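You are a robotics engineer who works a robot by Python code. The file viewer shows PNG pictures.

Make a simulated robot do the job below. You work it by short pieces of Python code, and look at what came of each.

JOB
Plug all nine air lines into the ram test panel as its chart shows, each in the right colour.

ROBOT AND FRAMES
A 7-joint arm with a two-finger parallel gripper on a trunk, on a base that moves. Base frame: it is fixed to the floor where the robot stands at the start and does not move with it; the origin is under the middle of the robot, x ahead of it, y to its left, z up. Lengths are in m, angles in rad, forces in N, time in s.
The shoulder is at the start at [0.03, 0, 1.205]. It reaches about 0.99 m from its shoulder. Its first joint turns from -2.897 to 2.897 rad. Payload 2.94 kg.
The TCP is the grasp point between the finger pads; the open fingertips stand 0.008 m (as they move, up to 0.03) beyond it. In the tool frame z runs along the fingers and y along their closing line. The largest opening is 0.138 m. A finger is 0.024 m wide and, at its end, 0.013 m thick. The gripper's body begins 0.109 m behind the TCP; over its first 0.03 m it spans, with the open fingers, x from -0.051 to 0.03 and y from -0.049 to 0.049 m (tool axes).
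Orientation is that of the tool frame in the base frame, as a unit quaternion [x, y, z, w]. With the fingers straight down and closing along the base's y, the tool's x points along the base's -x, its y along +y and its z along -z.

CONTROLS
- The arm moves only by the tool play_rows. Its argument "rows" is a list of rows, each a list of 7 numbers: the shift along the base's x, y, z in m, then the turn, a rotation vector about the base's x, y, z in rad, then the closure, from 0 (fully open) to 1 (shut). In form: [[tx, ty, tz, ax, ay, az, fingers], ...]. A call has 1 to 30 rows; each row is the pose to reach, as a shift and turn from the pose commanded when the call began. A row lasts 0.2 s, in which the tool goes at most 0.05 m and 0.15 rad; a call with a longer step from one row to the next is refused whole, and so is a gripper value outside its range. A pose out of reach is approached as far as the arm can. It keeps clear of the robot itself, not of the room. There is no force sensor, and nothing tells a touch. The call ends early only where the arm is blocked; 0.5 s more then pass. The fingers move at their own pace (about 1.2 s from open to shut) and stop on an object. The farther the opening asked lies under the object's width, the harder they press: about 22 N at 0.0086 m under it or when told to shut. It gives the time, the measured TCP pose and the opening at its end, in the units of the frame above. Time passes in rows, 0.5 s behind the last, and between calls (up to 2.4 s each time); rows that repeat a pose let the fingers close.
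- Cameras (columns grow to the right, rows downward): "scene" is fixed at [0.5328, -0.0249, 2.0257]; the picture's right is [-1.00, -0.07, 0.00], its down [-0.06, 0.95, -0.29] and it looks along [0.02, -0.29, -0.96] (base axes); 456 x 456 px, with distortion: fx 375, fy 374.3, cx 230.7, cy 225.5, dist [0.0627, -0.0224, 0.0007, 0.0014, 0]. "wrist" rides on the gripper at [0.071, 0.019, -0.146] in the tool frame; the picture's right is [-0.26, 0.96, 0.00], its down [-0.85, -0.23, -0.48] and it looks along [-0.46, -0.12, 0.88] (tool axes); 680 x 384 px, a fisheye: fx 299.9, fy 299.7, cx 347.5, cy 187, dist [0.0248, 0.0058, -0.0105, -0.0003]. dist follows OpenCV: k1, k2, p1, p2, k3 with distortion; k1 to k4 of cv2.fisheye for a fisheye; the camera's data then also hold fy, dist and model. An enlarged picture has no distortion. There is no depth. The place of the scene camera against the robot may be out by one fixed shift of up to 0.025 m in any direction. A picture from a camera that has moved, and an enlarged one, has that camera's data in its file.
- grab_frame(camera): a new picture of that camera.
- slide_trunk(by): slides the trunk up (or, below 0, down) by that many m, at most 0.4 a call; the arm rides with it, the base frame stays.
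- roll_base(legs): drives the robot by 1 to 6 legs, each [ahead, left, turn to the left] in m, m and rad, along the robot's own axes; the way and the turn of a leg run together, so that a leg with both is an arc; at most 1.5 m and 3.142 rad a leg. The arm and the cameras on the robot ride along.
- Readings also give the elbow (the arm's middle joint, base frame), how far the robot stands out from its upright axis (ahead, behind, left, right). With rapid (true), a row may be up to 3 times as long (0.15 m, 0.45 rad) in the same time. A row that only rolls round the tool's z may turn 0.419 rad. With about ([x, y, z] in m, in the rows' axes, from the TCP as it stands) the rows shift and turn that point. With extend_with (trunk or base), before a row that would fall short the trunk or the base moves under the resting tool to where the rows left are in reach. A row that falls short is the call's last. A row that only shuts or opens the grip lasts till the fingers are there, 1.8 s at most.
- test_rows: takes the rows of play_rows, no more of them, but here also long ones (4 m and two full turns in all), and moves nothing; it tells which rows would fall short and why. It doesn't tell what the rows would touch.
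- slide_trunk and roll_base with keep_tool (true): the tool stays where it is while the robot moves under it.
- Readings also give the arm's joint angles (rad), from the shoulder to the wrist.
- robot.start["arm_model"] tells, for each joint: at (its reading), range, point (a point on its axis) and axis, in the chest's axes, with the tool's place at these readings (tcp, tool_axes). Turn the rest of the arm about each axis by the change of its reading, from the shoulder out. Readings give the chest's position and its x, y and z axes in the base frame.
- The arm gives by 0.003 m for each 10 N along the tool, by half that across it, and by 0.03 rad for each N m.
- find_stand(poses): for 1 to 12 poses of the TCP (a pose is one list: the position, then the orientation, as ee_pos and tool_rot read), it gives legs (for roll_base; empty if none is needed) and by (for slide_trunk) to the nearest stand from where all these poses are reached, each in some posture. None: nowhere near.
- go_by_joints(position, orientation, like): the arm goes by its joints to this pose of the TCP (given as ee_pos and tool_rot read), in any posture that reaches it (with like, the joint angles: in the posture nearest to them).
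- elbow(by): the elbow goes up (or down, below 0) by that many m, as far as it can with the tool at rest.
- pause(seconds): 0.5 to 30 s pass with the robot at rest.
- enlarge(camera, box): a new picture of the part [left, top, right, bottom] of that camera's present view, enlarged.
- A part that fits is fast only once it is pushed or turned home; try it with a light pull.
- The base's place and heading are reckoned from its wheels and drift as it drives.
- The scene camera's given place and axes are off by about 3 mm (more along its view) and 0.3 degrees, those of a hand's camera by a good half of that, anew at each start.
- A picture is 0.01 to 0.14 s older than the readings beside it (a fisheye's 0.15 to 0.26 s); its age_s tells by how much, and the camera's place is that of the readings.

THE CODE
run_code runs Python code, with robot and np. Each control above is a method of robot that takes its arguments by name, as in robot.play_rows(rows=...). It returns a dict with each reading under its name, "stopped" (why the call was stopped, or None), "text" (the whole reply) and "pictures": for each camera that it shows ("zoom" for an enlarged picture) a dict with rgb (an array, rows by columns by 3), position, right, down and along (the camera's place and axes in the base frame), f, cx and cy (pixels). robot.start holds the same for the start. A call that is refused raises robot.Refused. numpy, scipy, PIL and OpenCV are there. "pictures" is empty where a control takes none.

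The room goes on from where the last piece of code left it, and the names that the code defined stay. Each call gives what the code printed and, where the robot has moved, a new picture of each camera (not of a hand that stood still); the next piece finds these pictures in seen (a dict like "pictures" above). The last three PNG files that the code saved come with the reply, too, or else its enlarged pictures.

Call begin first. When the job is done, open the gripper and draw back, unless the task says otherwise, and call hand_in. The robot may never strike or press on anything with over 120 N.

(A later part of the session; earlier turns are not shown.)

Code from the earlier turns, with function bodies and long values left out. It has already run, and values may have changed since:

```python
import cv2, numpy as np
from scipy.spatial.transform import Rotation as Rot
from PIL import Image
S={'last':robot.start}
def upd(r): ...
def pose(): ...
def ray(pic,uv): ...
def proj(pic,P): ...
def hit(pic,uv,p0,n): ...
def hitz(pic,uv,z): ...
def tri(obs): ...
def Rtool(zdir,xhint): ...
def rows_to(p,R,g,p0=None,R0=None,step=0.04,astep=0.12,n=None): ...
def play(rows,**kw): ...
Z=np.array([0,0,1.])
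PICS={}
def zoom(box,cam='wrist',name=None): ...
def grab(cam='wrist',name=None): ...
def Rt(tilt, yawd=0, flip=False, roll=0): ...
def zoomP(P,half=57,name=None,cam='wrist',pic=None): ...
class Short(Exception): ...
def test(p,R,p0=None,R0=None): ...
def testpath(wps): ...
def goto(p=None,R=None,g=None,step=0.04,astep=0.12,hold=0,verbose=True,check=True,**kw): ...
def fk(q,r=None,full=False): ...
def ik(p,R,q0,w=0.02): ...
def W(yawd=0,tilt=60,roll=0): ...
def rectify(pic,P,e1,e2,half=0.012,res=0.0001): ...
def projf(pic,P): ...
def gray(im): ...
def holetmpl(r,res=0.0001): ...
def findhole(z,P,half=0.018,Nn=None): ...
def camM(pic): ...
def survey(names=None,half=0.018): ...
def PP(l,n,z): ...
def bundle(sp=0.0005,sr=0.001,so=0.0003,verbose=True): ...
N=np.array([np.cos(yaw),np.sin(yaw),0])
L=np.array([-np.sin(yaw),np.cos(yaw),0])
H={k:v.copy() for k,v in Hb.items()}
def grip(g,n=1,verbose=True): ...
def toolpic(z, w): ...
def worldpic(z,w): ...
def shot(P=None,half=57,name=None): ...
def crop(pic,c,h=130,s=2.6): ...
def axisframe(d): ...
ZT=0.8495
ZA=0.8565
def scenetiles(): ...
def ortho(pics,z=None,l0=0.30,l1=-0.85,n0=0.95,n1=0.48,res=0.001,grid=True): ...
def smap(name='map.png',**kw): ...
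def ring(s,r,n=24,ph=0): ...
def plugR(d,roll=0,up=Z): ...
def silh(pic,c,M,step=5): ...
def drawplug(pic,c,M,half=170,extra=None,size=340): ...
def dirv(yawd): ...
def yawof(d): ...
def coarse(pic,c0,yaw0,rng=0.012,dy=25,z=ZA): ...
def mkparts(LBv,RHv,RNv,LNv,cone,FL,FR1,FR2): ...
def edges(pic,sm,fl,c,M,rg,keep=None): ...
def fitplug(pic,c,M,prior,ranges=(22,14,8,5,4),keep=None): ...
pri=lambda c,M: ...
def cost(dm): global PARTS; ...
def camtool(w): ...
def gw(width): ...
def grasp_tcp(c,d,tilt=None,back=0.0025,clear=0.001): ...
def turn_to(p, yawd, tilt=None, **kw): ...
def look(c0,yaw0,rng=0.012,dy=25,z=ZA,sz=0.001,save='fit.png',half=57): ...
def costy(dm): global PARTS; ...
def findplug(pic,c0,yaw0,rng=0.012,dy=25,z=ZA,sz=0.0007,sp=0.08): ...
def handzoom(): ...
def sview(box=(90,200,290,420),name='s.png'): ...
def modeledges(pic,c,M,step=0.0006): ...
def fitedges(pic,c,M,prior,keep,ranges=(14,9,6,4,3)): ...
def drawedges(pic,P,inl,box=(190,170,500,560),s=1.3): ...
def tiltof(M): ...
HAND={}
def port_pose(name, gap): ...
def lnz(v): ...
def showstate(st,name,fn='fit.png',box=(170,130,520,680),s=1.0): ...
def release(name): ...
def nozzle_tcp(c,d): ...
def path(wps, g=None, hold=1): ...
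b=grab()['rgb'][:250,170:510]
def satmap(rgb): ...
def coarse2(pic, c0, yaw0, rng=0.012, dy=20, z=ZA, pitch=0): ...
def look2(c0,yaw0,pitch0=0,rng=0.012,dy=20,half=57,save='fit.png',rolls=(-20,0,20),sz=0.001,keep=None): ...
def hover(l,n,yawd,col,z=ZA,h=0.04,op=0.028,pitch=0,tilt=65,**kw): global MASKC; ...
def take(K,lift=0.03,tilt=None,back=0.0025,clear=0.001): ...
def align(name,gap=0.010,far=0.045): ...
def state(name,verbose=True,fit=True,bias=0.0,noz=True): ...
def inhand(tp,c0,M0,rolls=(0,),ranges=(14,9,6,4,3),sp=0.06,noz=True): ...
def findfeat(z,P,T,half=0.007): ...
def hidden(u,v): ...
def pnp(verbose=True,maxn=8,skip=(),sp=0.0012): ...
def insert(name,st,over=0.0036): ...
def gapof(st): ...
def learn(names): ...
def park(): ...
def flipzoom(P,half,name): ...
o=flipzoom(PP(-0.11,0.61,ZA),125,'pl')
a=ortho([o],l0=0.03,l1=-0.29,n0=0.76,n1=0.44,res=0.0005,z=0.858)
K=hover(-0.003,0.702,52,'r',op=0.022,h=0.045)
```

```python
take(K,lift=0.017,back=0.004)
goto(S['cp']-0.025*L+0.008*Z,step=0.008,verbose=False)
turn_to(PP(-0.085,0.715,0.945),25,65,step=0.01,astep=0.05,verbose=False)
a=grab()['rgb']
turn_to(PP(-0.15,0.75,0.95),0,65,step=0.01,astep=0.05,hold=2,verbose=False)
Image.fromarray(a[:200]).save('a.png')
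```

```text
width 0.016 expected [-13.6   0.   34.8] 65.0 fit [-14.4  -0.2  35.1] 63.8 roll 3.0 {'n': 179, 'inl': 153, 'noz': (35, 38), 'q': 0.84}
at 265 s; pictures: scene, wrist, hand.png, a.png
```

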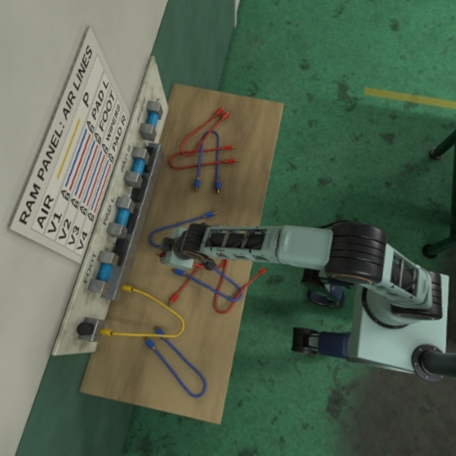

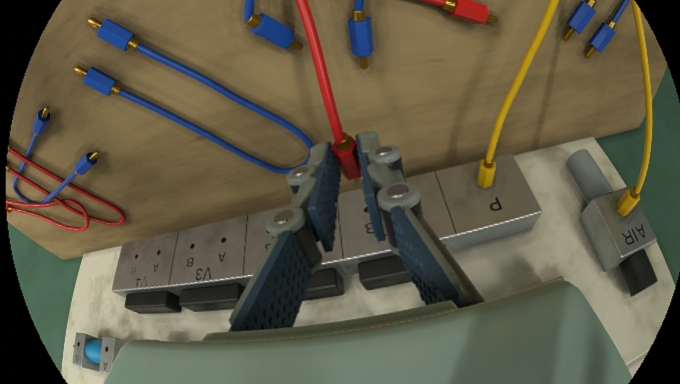

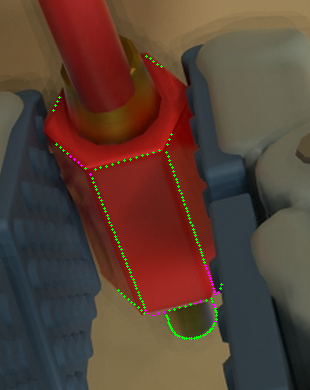

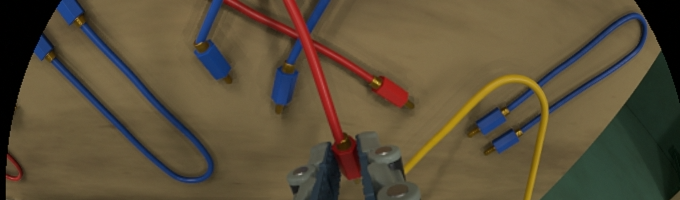

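```python
st=align('V1B'); st=insert('V1B',st); print('gap',gapof(st))
```

```text
V1B: face [ -0.7 -46.3  -0.3] tip [ -0.7 -32.3  -0.5] y/p 0.0 -0.8 hand [-13.8  -0.2  34.4] 63.2 q 0.8 (28, 37) lag [0.8 0.4 0.6] (8, 2.2)
  V1B: face [ -1.8 -23.7   0.7] tip [-1.8 -9.7  0.7] y/p -0.2 0.0 hand [-13.5  -0.2  33.6] 63.1 q 0.82 (26, 36) lag [ 2.4 -0.5  0.5] (8, 2.5)
  V1B: face [  0.6 -16.7   1.4] tip [ 0.5 -2.7  1.6] y/p -0.1 0.8 hand [-13.6  -0.2  33.1] 63.8 q 0.88 (38, 38) lag [ 2.  -0.5 -0.4] (8, 1.5)
  V1B: face [ -0.3 -10.   -1. ] tip [-0.4  4.  -0.8] y/p -0.4 0.9 hand [-13.5  -0.4  33.1] 64.1 q 0.87 (0, 0) lag [2.2 0.8 0.5] (8, 2.5)
  V1B: face [-0.3 -0.7 -0.9] tip [-0.3 13.3 -0.8] y/p -0.3 0.5 hand [-13.6  -0.3  33.3] 64.2 q 0.83 (0, 0) lag [ 2.1  3.9 -0.4] (8, 2.6)
  V1B: face [-0.   0.3 -0.3] tip [-0.  14.3  0. ] y/p 0.1 1.1 hand [-13.7  -0.1  32.7] 65.0 q 0.82 (0, 0) lag [ 2.1  3.9 -0.5] (8, 2.0)
  V1B: face [-0.   0.4 -0.3] tip [-0.  14.3  0.1] y/p 0.1 1.7 hand [-13.7  -0.1  32.7] 64.9 q 0.83 (0, 0) lag [ 2.1 -2.2 -0.1] (8, 2.5)
  pull: hand aim -1.8 mm, plug moved 0.1 mm
gap 3.465269797405462e-05
at 276 s; pictures: scene, wrist, fit.png
```

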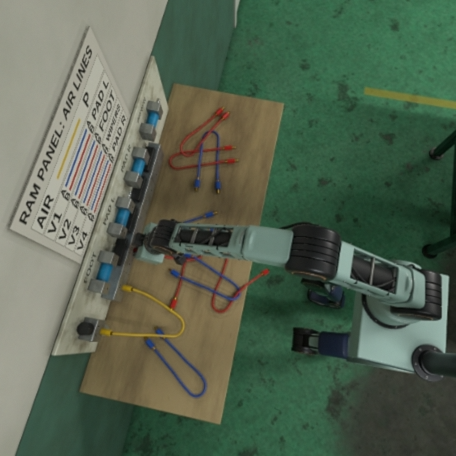

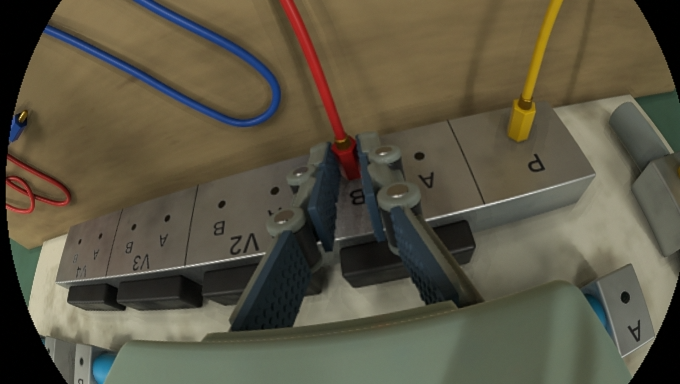

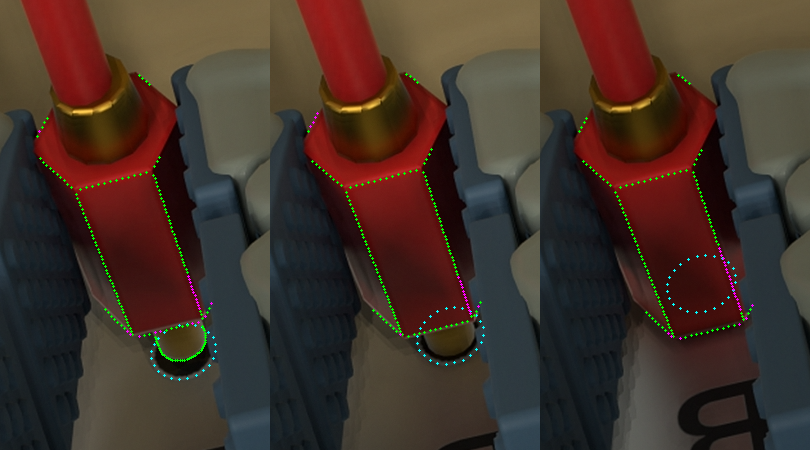

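```python
def insert(name,st,over=0.004):
    ims=[]; bx=(200,150,470,600)
    def fail(msg): Image.fromarray(np.hstack(ims)).save('fit.png'); raise Short(msg)
    e=H[name]-0.0025*N-st['tip']; goto(S['cp']+N*(e@N)+0.6*(e-N*(e@N)),step=0.004,hold=2,verbose=False)
    st=state(name); ims.append(showstate(st,name,None,box=bx)); lag0=st['lag'].copy()
    e=H[name]-st['tip']; dn=e@N; e=e-N*dn
    if np.linalg.norm(e)>0.0028 or st['info']['q']<0.55: fail('poor alignment')
    if np.linalg.norm(e)>0.0004: goto(S['cp']+e*0.7,hold=1,verbose=False)
    goto(S['cp']+N*(dn+0.0055),step=0.002,hold=2,verbose=False)
    st=state(name,noz=False); ims.append(showstate(st,name,None,box=bx))
    if st['face'][1]<-0.0115 or abs(tiltof(st['M'])-tiltof(HAND['M']))>6: fail('nozzle did not enter')
    side=(st['lag']-lag0); corr=-(side[0]*L+side[2]*Z)*0.6
    goto(S['cp']+corr+N*(-st['face'][1]-side[1]+over),step=0.002,hold=2,verbose=False)
    st=state(name,noz=False,verbose=False); gaps=[gapof(st)]
    for k in range(3):
        goto(S['cp']+N*0.0012,step=0.002,hold=2,verbose=False); st=state(name,noz=False,verbose=False); gaps.append(gapof(st))
        if gaps[-1]<0.0008 and gaps[-2]-gaps[-1]<0.0005: break
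    ims.append(showstate(st,name,None,box=bx)); print('  gaps',(np.array(gaps)*1000).round(2),'lag',(st['lag']*1000).round(1),'hand',(st['c']*1000).round(1),S['pnp'])
    if gaps[-1]>0.001: fail('not home')
    side=st['lag']-lag0
    goto(S['cp']-N*(side[1]+0.0022)-(side[0]*L+side[2]*Z)*0.5,step=0.002,hold=2,verbose=False)
    st=state(name,noz=False,verbose=False); pulled=(st['lag']-lag0)[1]
    print(f'  pull: hand aim {pulled*1000:.1f} mm, gap {gapof(st)*1000:.2f} mm')
    if gapof(st)>gaps[-1]+0.0008: fail('came out on pulling')
    goto(S['cp']-N*pulled,hold=1,verbose=False); Image.fromarray(np.hstack(ims)[::2,::2]).save('fit.png')
    return st
def lmap(l0=0.28,l1=-0.45,res=0.0008): return smap(l0=l0,l1=l1,n0=0.92,n1=0.44,res=res)
release('V1B'); park(); lmap()
```

```text
at 283 s; pictures: scene, wrist, map.png
```

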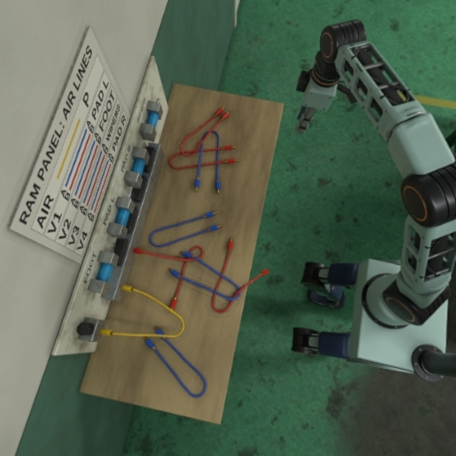

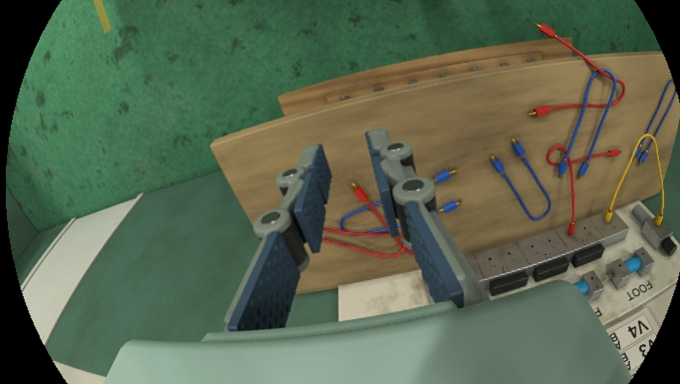

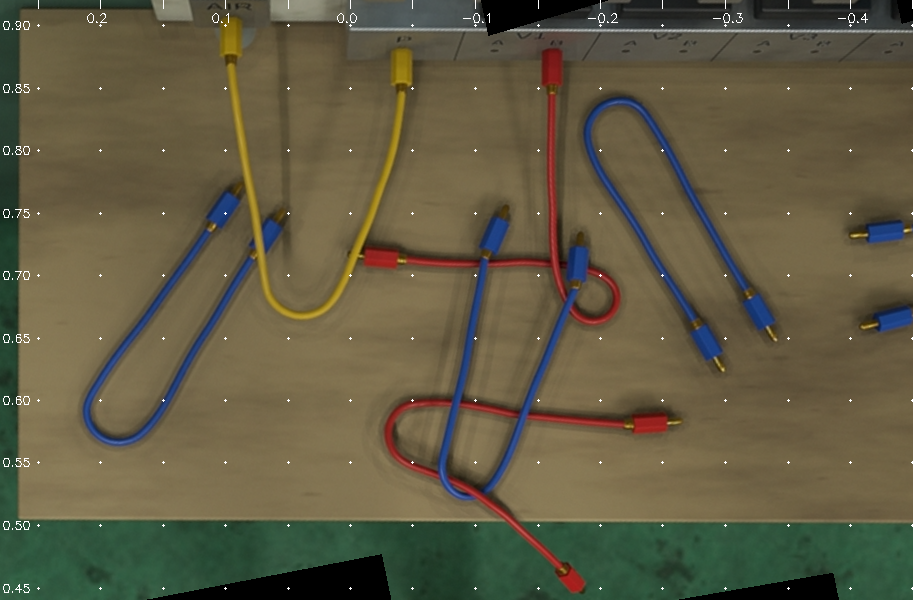

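```python
turn_to(PP(-0.13,0.68,1.04),-20,70,g=gw(0.026),verbose=False)
K=hover(-0.121,0.746,-27,'b',op=0.026,h=0.045)
```

```text
plug [-0.1187  0.7421  0.8574] yaw -23.0 pitch/roll [-4.   1.9] {'n': 301, 'inl': 269, 'noz': (33, 43), 'q': 0.89, 'coarse': 0.77}
at 289 s; pictures: scene, wrist, fit.png
```

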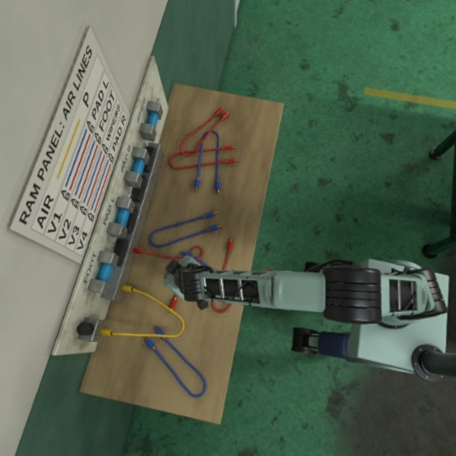

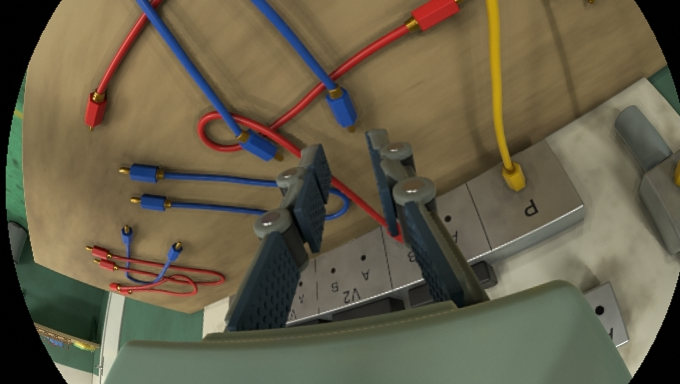

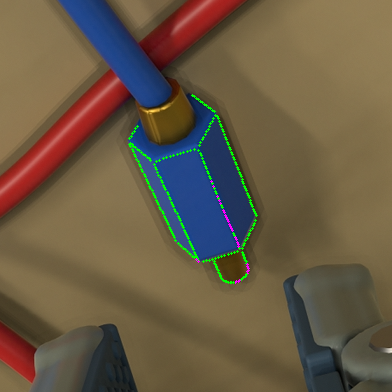

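```python
grip(gw(0.021),1,False)
take(K,lift=0.03,back=0.003)
turn_to(PP(-0.112,0.775,0.935),0,65,step=0.008,astep=0.05,hold=1,verbose=False)
st=align('V1A')
```

```text
width 0.0159 expected [-13.9   0.   32.5] 65.0 fit [-13.1   0.2  29.2] 72.4 roll 4.1 {'n': 192, 'inl': 111, 'noz': (15, 52), 'q': 0.56}
  V1A: face [ -1.9 -43.    0.2] tip [ -2.1 -29.    1.2] y/p -0.9 4.3 hand [-14.7   0.5  29.4] 76.7 q 0.59 (26, 58) lag [ 2.2 -0.4  0.1] (8, 3.2)
  V1A: face [ -0.2 -24.5  -1. ] tip [ -0.2 -10.5  -1.2] y/p -0.2 -0.9 hand [-14.4   0.5  29.6] 76.0 q 0.58 (15, 56) lag [ 2.3 -0.1  0.8] (8, 2.9)
at 299 s; pictures: scene, wrist, hand.png, fit.png
```

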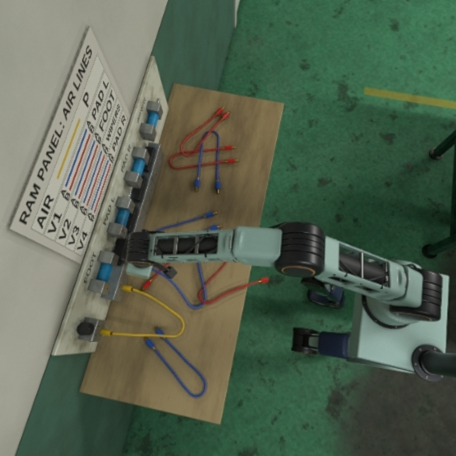

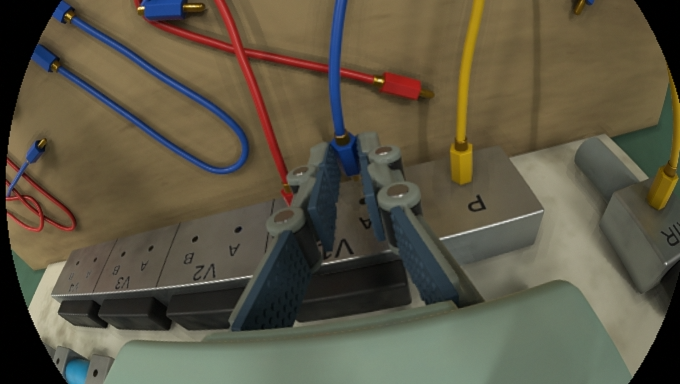

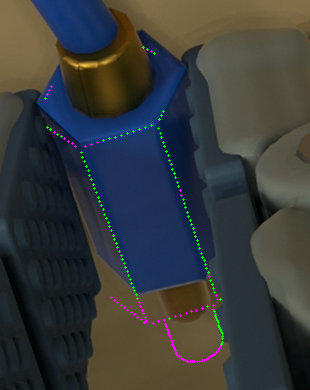

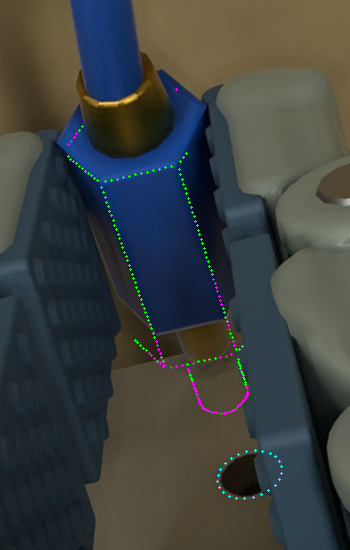

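```python
goto(S['cp']-0.02*N,step=0.008,hold=1,verbose=False)
def inhand_ms(tp,c0,M0,rolls=(0,)):
    res=[]
    for da in (0,-0.0025,0.0025,-0.005):
        for ro in rolls:
            o=inhand(tp,c0+da*M0[:,0],M0,rolls=(ro,),ranges=(14,8,4)); res.append(o)
        if max(r[2]['q'] for r in res)>0.86: break
    o=max(res,key=lambda r:r[2]['q'])
    return inhand(tp,o[0],o[1],ranges=(5,4,3))
tp,wp,w=handzoom()
M0=plugR([-np.sin(np.radians(65)),0,np.cos(np.radians(65))],0,up=np.array([0,0,-1.]))
c,M,info,(P,inl)=inhand_ms(tp,np.array([-0.013,0,0.034]),M0); print(c,tiltof(M),info)
Image.fromarray(drawedges(tp,P,inl,s=1.3)).save('hand.png')
```

```text
[-0.0116 -0.0003  0.0345] 64.49004652022181 {'n': 181, 'inl': 161, 'noz': (39, 39), 'q': 0.89}
at 300 s; pictures: scene, wrist, hand.png
```

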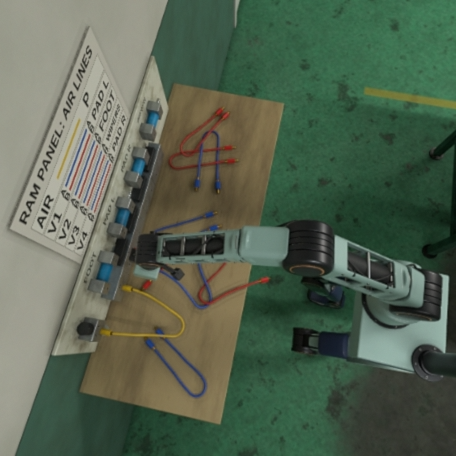

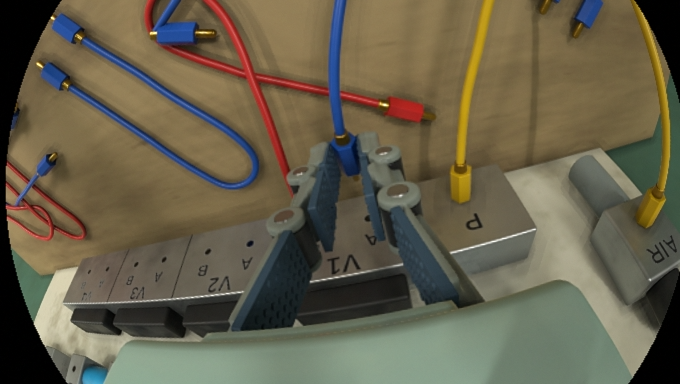

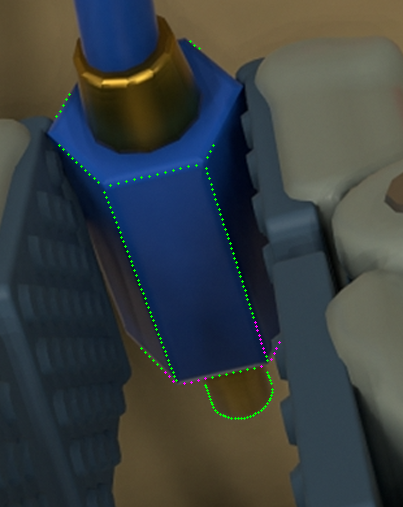

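```python
HAND.update(c=c,M=M)
def take(K,lift=0.03,tilt=None,back=0.0035,clear=0.001):
    if tilt is None: tilt=float(np.clip(65-K['pitch'],60,85))
    tg=grasp_tcp(K['c'],K['M'][:,0],tilt,back,clear); dlt=tg-K['p']
    turn_to(S['cp']+dlt+0.012*Z,K['yaw'],tilt,step=0.015,verbose=False)
    goto(S['cp']-0.012*Z,step=0.006,hold=1,verbose=False)
    if S['g']<gw(0.0225): grip(gw(0.019),1,False)
    r=grip(1.0,2,False)
    Rm=W(K['yaw'],tilt).as_matrix(); c0=Rm.T@(K['c']-tg); M0=Rm.T@K['M']; c0[1]=0
    goto(S['cp']+lift*Z,step=0.01,hold=1,verbose=False)
    tp,wp,w=handzoom(); wd=S['last']['gripper_width']
    d=M0[:,0].copy(); d[1]=0; M00=plugR(d,0,up=np.array([0,0,-1.]))
    c,M,info,(P,inl)=inhand_ms(tp,c0,M00,rolls=np.radians([0,12,-12] if wd>0.0152 else [30,20,-20]))
    print('width',wd,'expected',(c0*1000).round(1),round(tiltof(M0),1),'fit',(c*1000).round(1),round(tiltof(M),1),'roll',np.degrees(np.arcsin(M[1,2])).round(1),info)
    HAND.update(c=c,M=M); Image.fromarray(drawedges(tp,P,inl,s=0.8)).save('hand.png')
    if info['q']<0.7 or not 0.012<wd<0.018: raise Short('poor grip fit')
def refit():
    tp,wp,w=handzoom(); c,M,info,(P,inl)=inhand_ms(tp,HAND['c'],HAND['M'])
    if info['q']<0.68 or not 52<tiltof(M)<71:
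        Image.fromarray(drawedges(tp,P,inl,s=1)).save('hand.png'); raise Short(f'poor refit {info} {tiltof(M)}')
    HAND.update(c=c,M=M)
def align(name,gap=0.010,far=0.045):
    refit()
    p,R=port_pose(name,far); goto(p,R,step=0.012,astep=0.06,hold=1,verbose=False); S['yaw']=0; S['tilt']=tiltof(HAND['M'])
    refit(); st=state(name,verbose=False)
    HAND.update(c=st['c'],M=st['M'])
    if S['pnp'][0]<3 or S['pnp'][1]>25: print('weak pnp',S['pnp'])
    dR=Rot.align_vectors([N],[st['ax']])[0]
    piv=st['tip']; newp=piv+dR.apply(st['pw']-piv)+(H[name]-gap*N-piv)
    goto(S['cp']+newp-st['pw'],dR*S['cR'],step=0.008,hold=2,verbose=False)
    st=state(name); showstate(st,name)
    if st['info']['q']<0.65: raise Short('poor fit at port')
    return st
st=align('V1A'); st=insert('V1A',st)
release('V1A'); park(); lmap()
```

```text
V1A: face [ -0.8 -24.    0.3] tip [ -0.8 -10.    0.3] y/p -0.4 -0.1 hand [-11.4  -0.4  34.4] 64.2 q 0.86 (36, 39) lag [ 2.7 -0.2  0.1] (8, 1.6)
  V1A: face [  0. -16.   0.] tip [-0.  -2.   0.1] y/p -0.1 0.5 hand [-11.6  -0.3  34.1] 64.9 q 0.91 (40, 40) lag [ 2.5 -0.8  0.5] (8, 2.0)
  V1A: face [  0.1 -10.3   0.8] tip [0.1 3.7 0.6] y/p -0.4 -0.9 hand [-11.3  -0.4  34.4] 63.6 q 0.87 (0, 0) lag [ 2.3  0.9 -0.7] (8, 2.1)
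  gaps [-0.1   0.28] lag [2.4 4.6 0.1] hand [-11.   -0.5  34.6] (8, 2.3)
  pull: hand aim -1.8 mm, gap -0.12 mm
at 317 s; pictures: scene, wrist, fit.png, map.png
```

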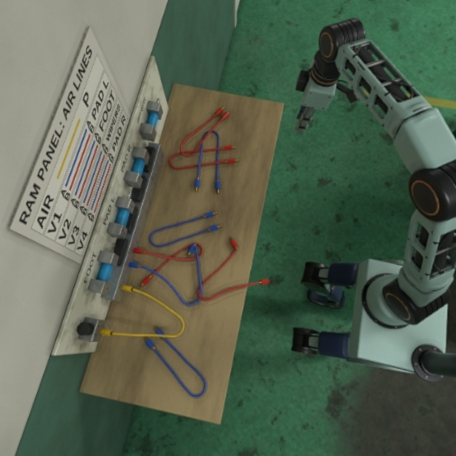

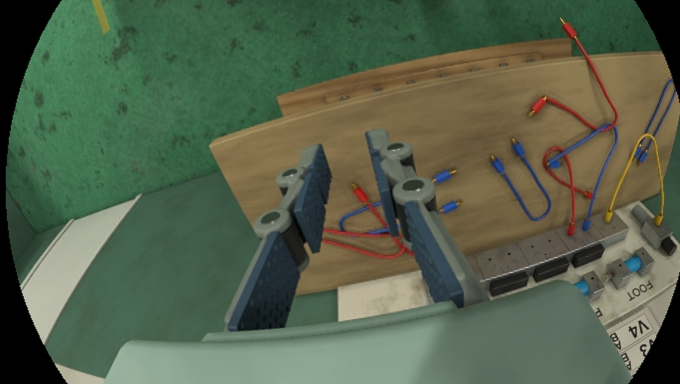

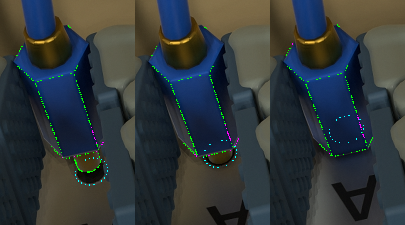

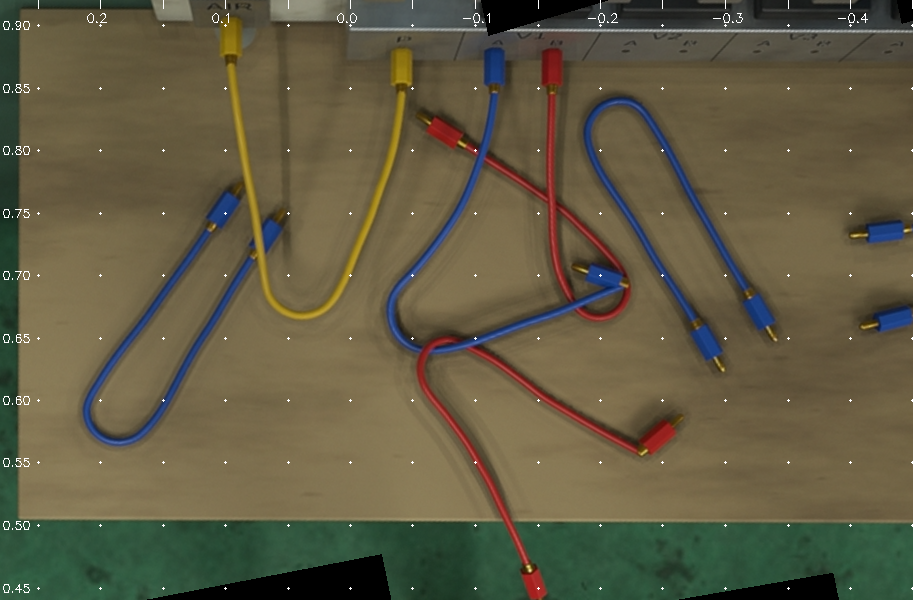

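```python
def colmask(rgb,col):
    f=cv2.GaussianBlur(rgb.astype(np.float32),(0,0),0.8); R_,G_,B_=f[...,0],f[...,1],f[...,2]
    if col=='b': return (B_-R_)/(B_+R_+15)>0.4
    if col=='r': return (R_-G_)/(R_+G_+15)>0.35
    return ((G_-B_)/(G_+B_+8)>0.45)&((R_-G_)/(R_+G_+15)<0.2)
def hose_hover(l,n,yawd,col,z=0.854,op=0.024,h=0.05,tilt=90):
    P=PP(l,n,z); t=np.radians(tilt)
    def tcp(P,yw): return np.r_[(P-dirv(yw)*(0.029*np.cos(t)+(0.0 if tilt>85 else -0.006)))[:2],max(ZT+0.0012,P[2]-0.008)+0.029*np.sin(t)+0.012*np.cos(t)]
    turn_to(tcp(P,yawd)+(h+0.04)*Z,yawd,tilt,g=gw(op),verbose=False); turn_to(tcp(P,yawd)+h*Z,yawd,tilt,hold=2,step=0.02,verbose=False)
    w=grab(); zp=worldpic(zoomP(P,65,pic=w),w); p,R=camtool(w); d=dirv(yawd); e=np.cross(Z,d)
    im=rectify(zp,P,e,-d,half=0.03,res=0.0002); m=colmask(im,col); m[:90]=0; m[210:]=0
    k,lab,stt,cen=cv2.connectedComponentsWithStats(m.astype(np.uint8)); c=[i for i in range(1,k) if stt[i,4]>1200]
    if not c: Image.fromarray(im[:,::-1]).save('fit.png'); raise Short('no hose seen')
    i=min(c,key=lambda i:abs(cen[i][0]-150)); ys,xs=np.nonzero(lab==i); a,b=np.polyfit(ys-150,xs-150,1)
    P2=P+e*b*0.0002; yw=yawd+np.degrees(np.arctan(-a)); wd=len(xs)/(ys.max()-ys.min()+1)*0.2*np.cos(np.arctan(a))
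    print('hose at',lnz(P2),'yaw',round(yw,1),'apparent width',round(wd,1))
    im=im.copy(); cv2.line(im,(int(150+b-a*60),90),(int(150+b+a*60),210),(0,255,0),1); Image.fromarray(im[:,::-1]).save('fit.png')
    return dict(P=P2,yaw=yw,tcp=S['cp']+tcp(P2,yw)-p,tilt=tilt)
def hose_take(Kh):
    turn_to(Kh['tcp']+0.02*Z,Kh['yaw'],Kh['tilt'],step=0.015,verbose=False); goto(Kh['tcp'],step=0.007,hold=1,verbose=False)
    grip(gw(0.008),1,False); r=grip(gw(0.001),2)
    if not 0.0035<r['gripper_width']<0.0075: raise Short('hose grip width')
turn_to(PP(-0.3,0.68,1.05),27,85,verbose=False)
Kh=hose_hover(-0.277,0.768,27,'b')
```

```text
hose at [-0.2725  0.7657  0.854 ] yaw 28.2 apparent width 5.1
at 321 s; pictures: scene, wrist, fit.png
```

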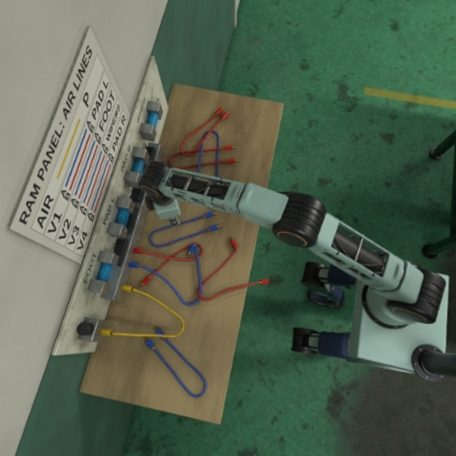

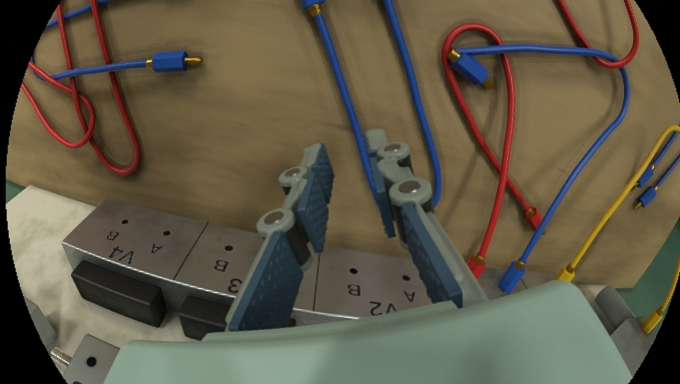

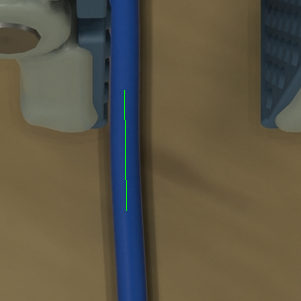

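```python
hose_take(Kh)
goto(S['cp']+0.06*Z-0.03*N-0.02*L,step=0.012,hold=2,verbose=False); a=grab()['rgb']
goto(PP(-0.38,0.66,1.05),step=0.015,hold=3,verbose=False)
sview((130,100,290,260),name='s1.png')
```

```text
width 0.004
at 329 s; pictures: scene, wrist, s1.png
```

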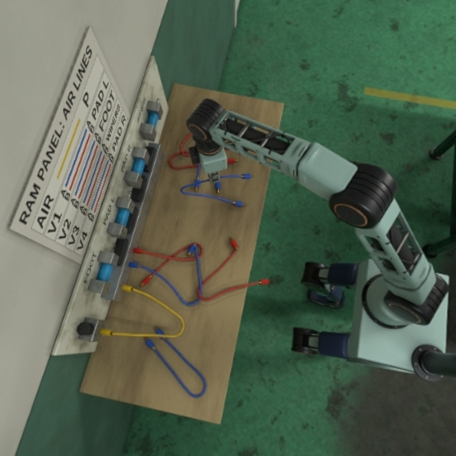

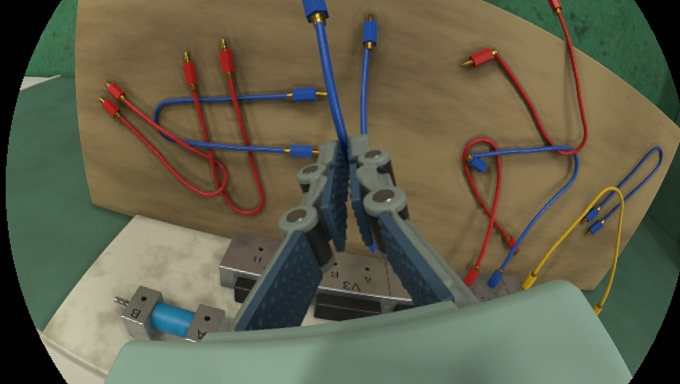

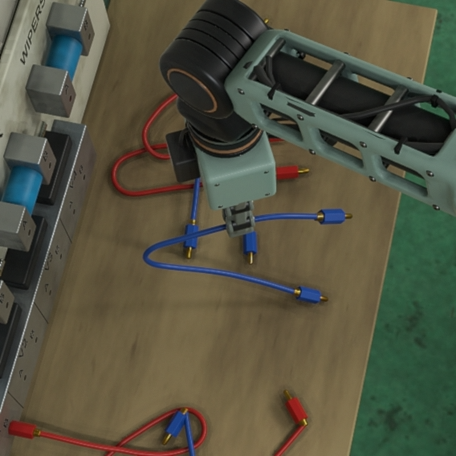

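```python
turn_to(PP(-0.53,0.56,1.03),-90,90,step=0.015,astep=0.07,hold=2,verbose=False)
sview((150,80,310,240),name='s1.png')
```

```text
at 337 s; pictures: scene, wrist, s1.png
```

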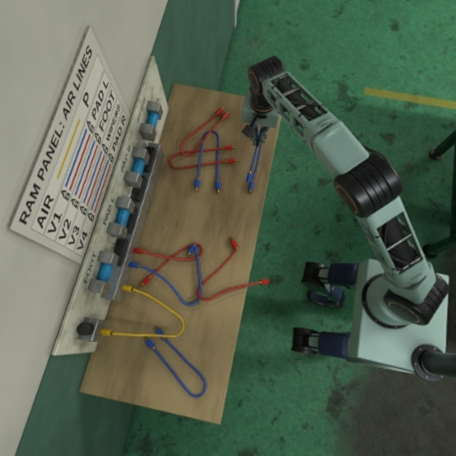

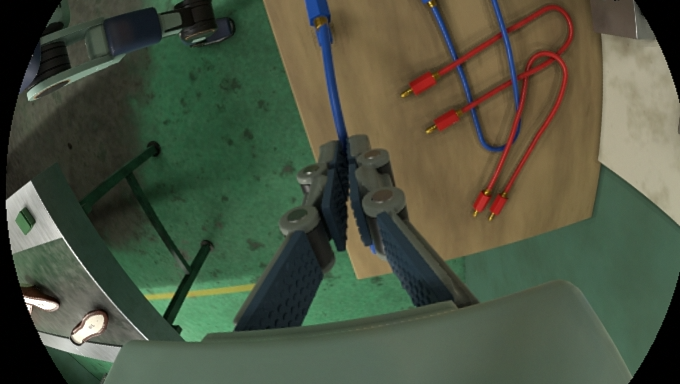

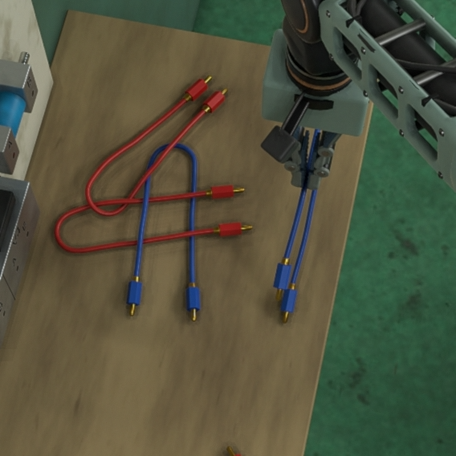

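```python
goto(PP(-0.54,0.592,0.975),step=0.015,verbose=False)
goto(PP(-0.545,0.585,0.935),step=0.008,verbose=False); a=grab()['rgb'][:260,200:500]
goto(PP(-0.555,0.56,0.905),step=0.008,verbose=False); b=grab()['rgb'][:260,200:500]
goto(PP(-0.57,0.54,0.8815),step=0.008,hold=1,verbose=False); c=grab()['rgb'][:260,200:500]
grip(gw(0.022),2,False); goto(S['cp']+0.07*Z,step=0.012,hold=1,verbose=False)
Image.fromarray(np.hstack([a,b,c])).save('a.png')
```

```text
at 345 s; pictures: scene, wrist, a.png
```

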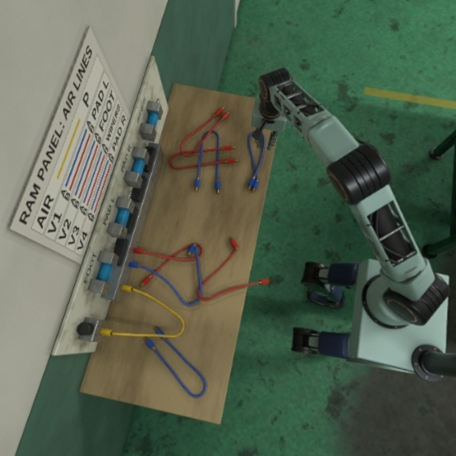

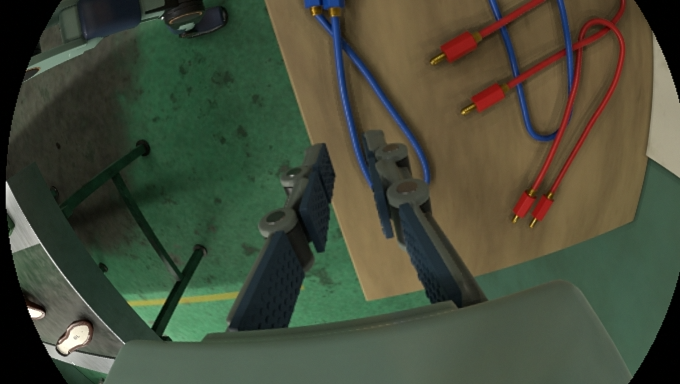

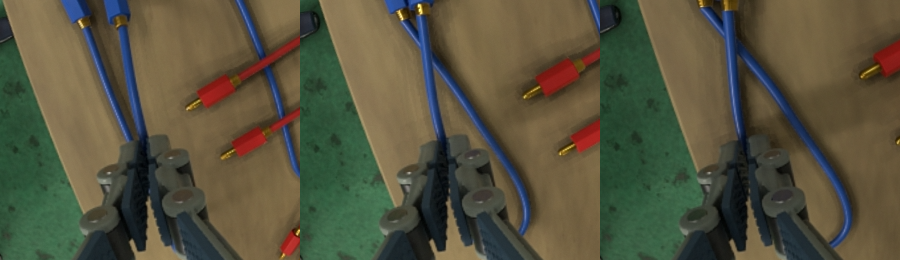

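```python
turn_to(PP(-0.3,0.62,1.0),-70,90,verbose=False)
Kh=hose_hover(-0.148,0.665,-70,'b',z=0.860,op=0.02)
```

```text
hose at [-0.1486  0.6635  0.86  ] yaw -71.6 apparent width 3.5
at 350 s; pictures: scene, wrist, fit.png
```

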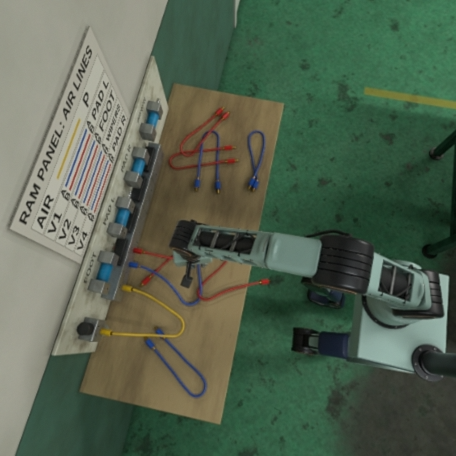

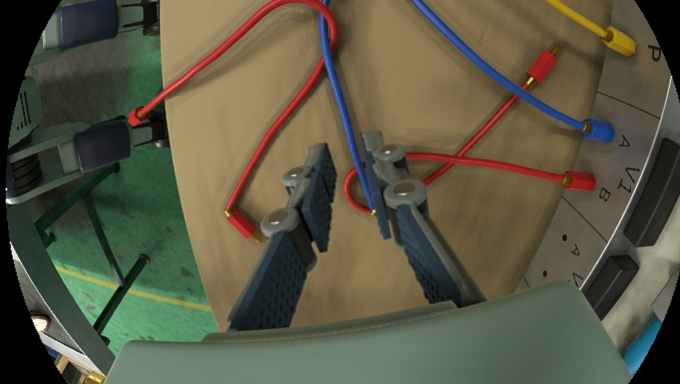

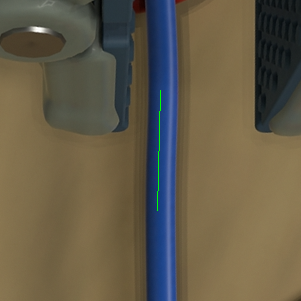

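```python
hose_take(Kh)
goto(S['cp']+0.03*Z,step=0.008,verbose=False)
piv=PP(-0.06,0.645,0); p0=S['cp'].copy(); y0=S['yaw']; rad=p0-piv; rad[2]=0; wps=[]
for t in np.linspace(0,1,17)[1:]:
    da=-54*t; q=piv+Rot.from_euler('z',da,degrees=True).apply(rad)+0.012*t*N; q[2]=p0[2]; wps.append((q,W(y0+da,90)))
path(wps); S['yaw']=y0-54; a=grab()['rgb']
Image.fromarray(a).save('a.png'); print(lnz(S['cp']))
```

```text
width 0.005
[-0.1279  0.5995  0.9095]
at 358 s; pictures: scene, wrist, a.png
```

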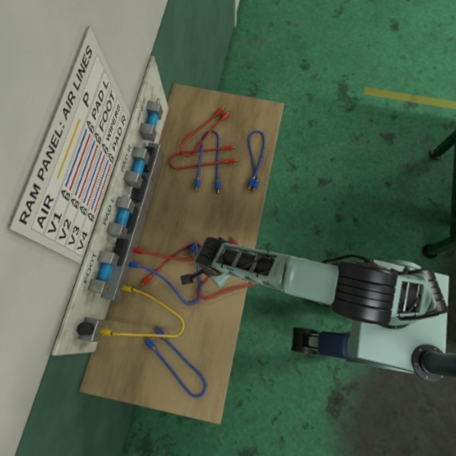

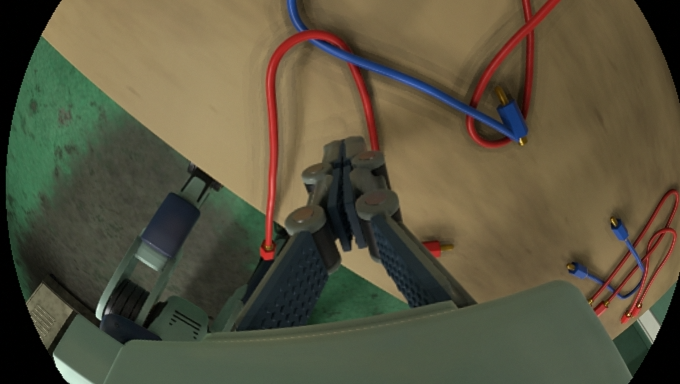

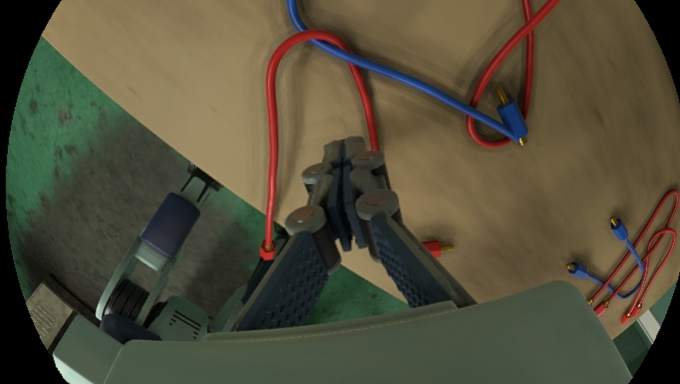

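```python
print(S['last']['gripper_width'])
goto(S['cp']+0.03*Z,verbose=False)
Kh=hose_hover(-0.148,0.665,-71,'b',z=0.860,op=0.02,h=0.04)
turn_to(Kh['tcp']+0.02*Z,Kh['yaw'],90,step=0.015,verbose=False); goto(Kh['tcp']-0.001*Z,step=0.007,hold=1,verbose=False)
ims=[handzoom()[0]['rgb']]
grip(gw(0.008),1); grip(1.0,2); ims.append(handzoom()[0]['rgb'])
goto(S['cp']+0.02*Z,step=0.005,hold=1); ims.append(handzoom()[0]['rgb'])
Image.fromarray(np.hstack([cv2.resize(i,(340,340)) for i in ims])).save('a.png')
```

```text
0.0
hose at [-0.1481  0.6647  0.86  ] yaw -72.1 apparent width 3.4
width 0.0081
width 0.0046
at [ 0.6381 -0.2391  0.9005] err [-0.4 -1.3  0.4] ang [0.0023 0.0059 0.0002] w 0.0053 q [-0.2   0.7  -0.26  1.58  0.21  0.89  1.11]
at 367 s; pictures: scene, wrist, fit.png, a.png
```

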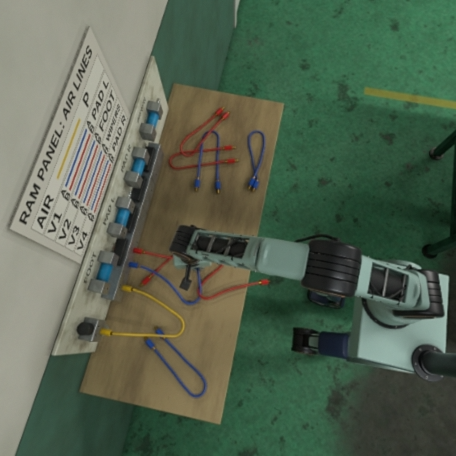

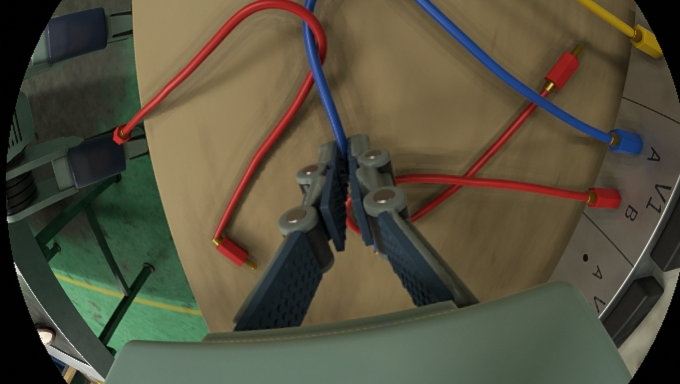

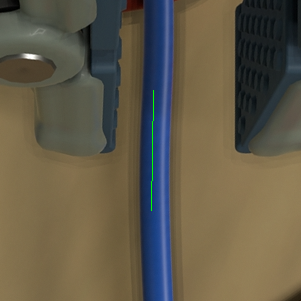

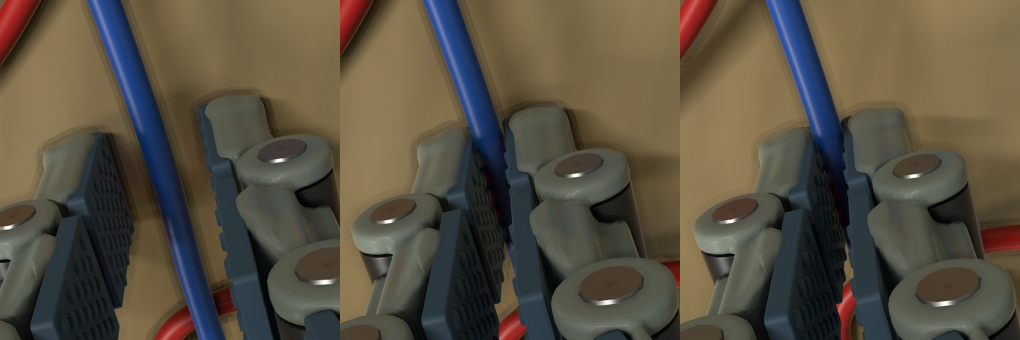

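```python
goto(S['cp']+0.008*Z,step=0.004,verbose=False)
p0=S['cp'].copy(); y0=S['yaw']; rad=p0-piv; rad[2]=0; ims=[]
for a_,b_ in ((0,0.33),(0.33,0.66),(0.66,1)):
    wps=[]
    for t in np.linspace(a_,b_,8)[1:]:
        da=-54*t; q=piv+Rot.from_euler('z',da,degrees=True).apply(rad)+0.012*t*N; q[2]=p0[2]; wps.append((q,W(y0+da,90)))
    r=path(wps); S['yaw']=y0+da; print(r['gripper_width']); ims.append(grab()['rgb'][:300,170:510])
    if r['gripper_width']<0.003: break
Image.fromarray(np.hstack(ims)).save('a.png')
```

```text
0.0047
0.004
0.0049
at 377 s; pictures: scene, wrist, a.png
```

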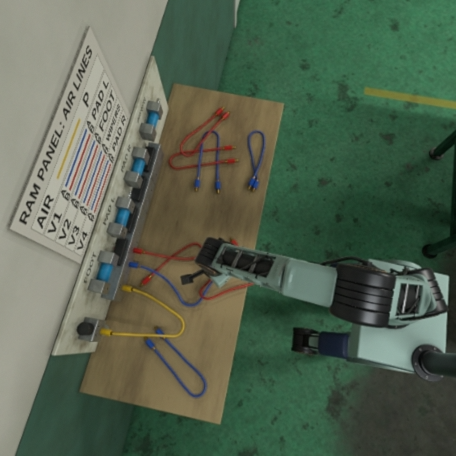

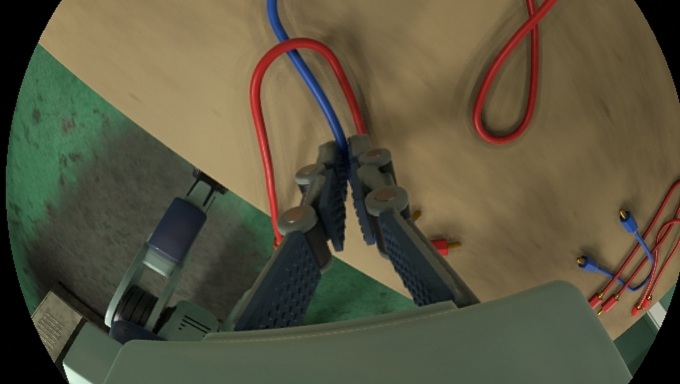

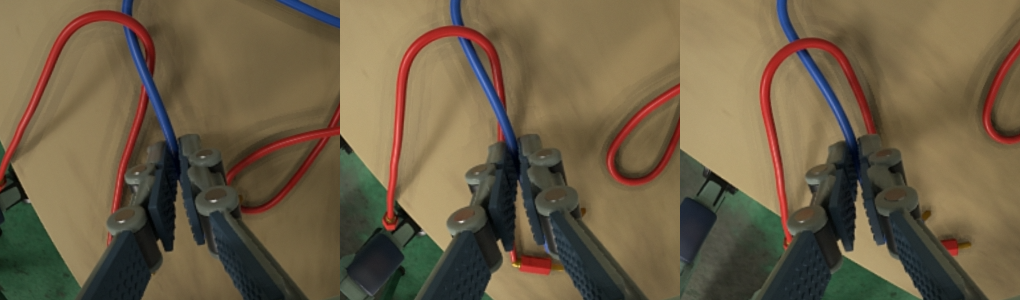

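```python
turn_to(PP(-0.122,0.588,0.905),-130,90,step=0.005,astep=0.04,verbose=False)
goto(PP(-0.122,0.590,0.8815),step=0.006,hold=2,verbose=False)
grip(gw(0.018),2,False); goto(S['cp']+0.06*Z,step=0.012,hold=1,verbose=False)
turn_to(PP(-0.15,0.62,1.03),-40,88,verbose=False); park(); lmap(0.15,-0.45,0.0007)
```

```text
at 392 s; pictures: scene, wrist, map.png
```

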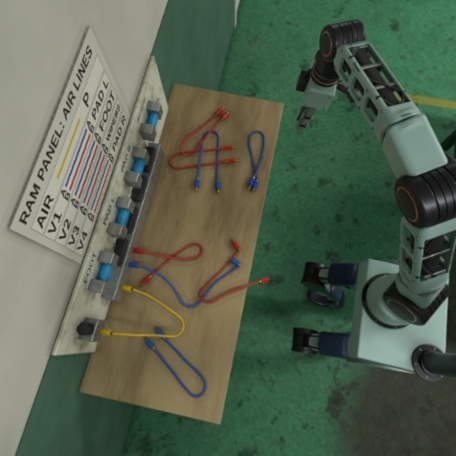

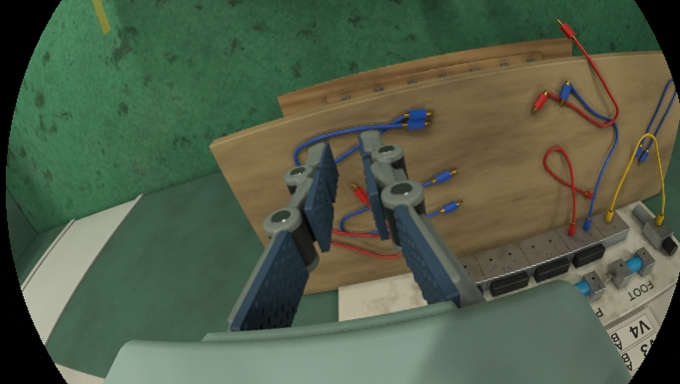

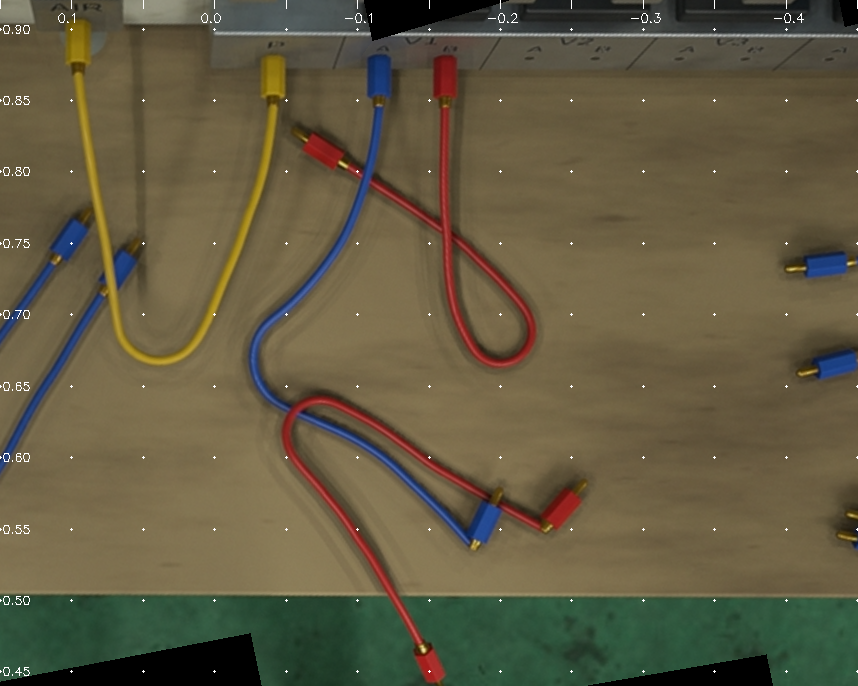

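```python
def hose_take(Kh):
    turn_to(Kh['tcp']+0.02*Z,Kh['yaw'],Kh['tilt'],step=0.015,verbose=False); goto(Kh['tcp']-0.0008*Z,step=0.007,hold=1,verbose=False)
    grip(gw(0.008),1,False); r=grip(1.0,2)
    if not 0.003<r['gripper_width']<0.0075: raise Short('hose grip width')
def carry(pts,step=0.008,astep=4,check=True):
    # pts: (l,n,z,yaw); vertical or present tilt kept
    for l,n,z,yw in pts:
        r=turn_to(PP(l,n,z),yw,S['tilt'],step=step,astep=np.radians(astep),verbose=False)
        if check and r['gripper_width']<0.002: raise Short(f'lost at {l,n,z,yw}')
turn_to(PP(-0.25,0.66,1.03),30,88,verbose=False)
Kh=hose_hover(-0.211,0.71,32,'r',z=0.854,op=0.02,h=0.04)
```

```text
hose at [-0.2111  0.7101  0.854 ] yaw 39.8 apparent width 5.7
at 397 s; pictures: scene, wrist, fit.png
```

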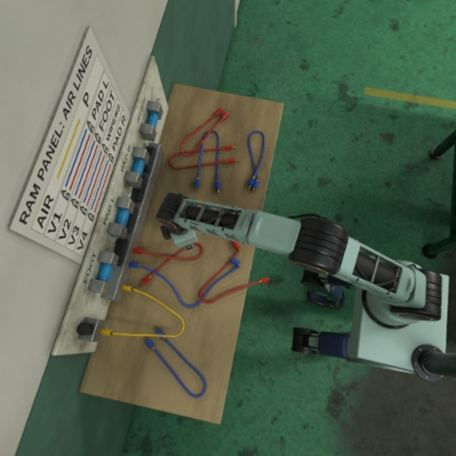

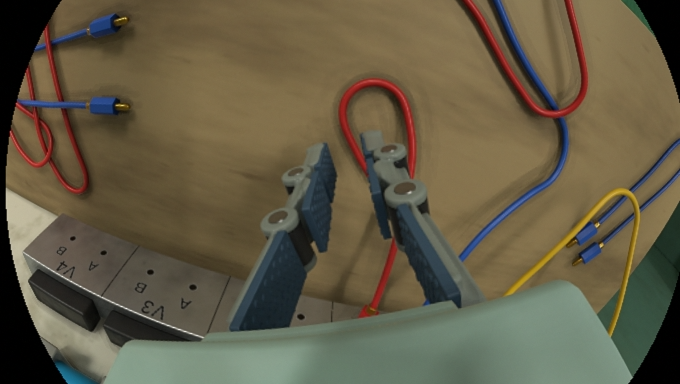

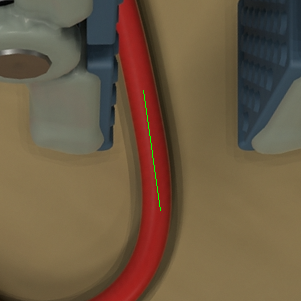

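```python
hose_take(Kh); off=Kh['yaw']-52; z0=S['cp'][2]
carry([(-0.213,0.708,z0+0.005,52+off),(-0.228,0.69,z0+0.006,35+off),(-0.24,0.678,z0+0.006,15+off)])
a=grab()['rgb']
carry([(-0.25,0.672,z0+0.006,-10+off),(-0.252,0.663,z0+0.012,-35+off)])
sview((110,150,270,310),name='s1.png')
Image.fromarray(a).save('a.png')
```

```text
width 0.0043
at 408 s; pictures: scene, wrist, s1.png, a.png
```

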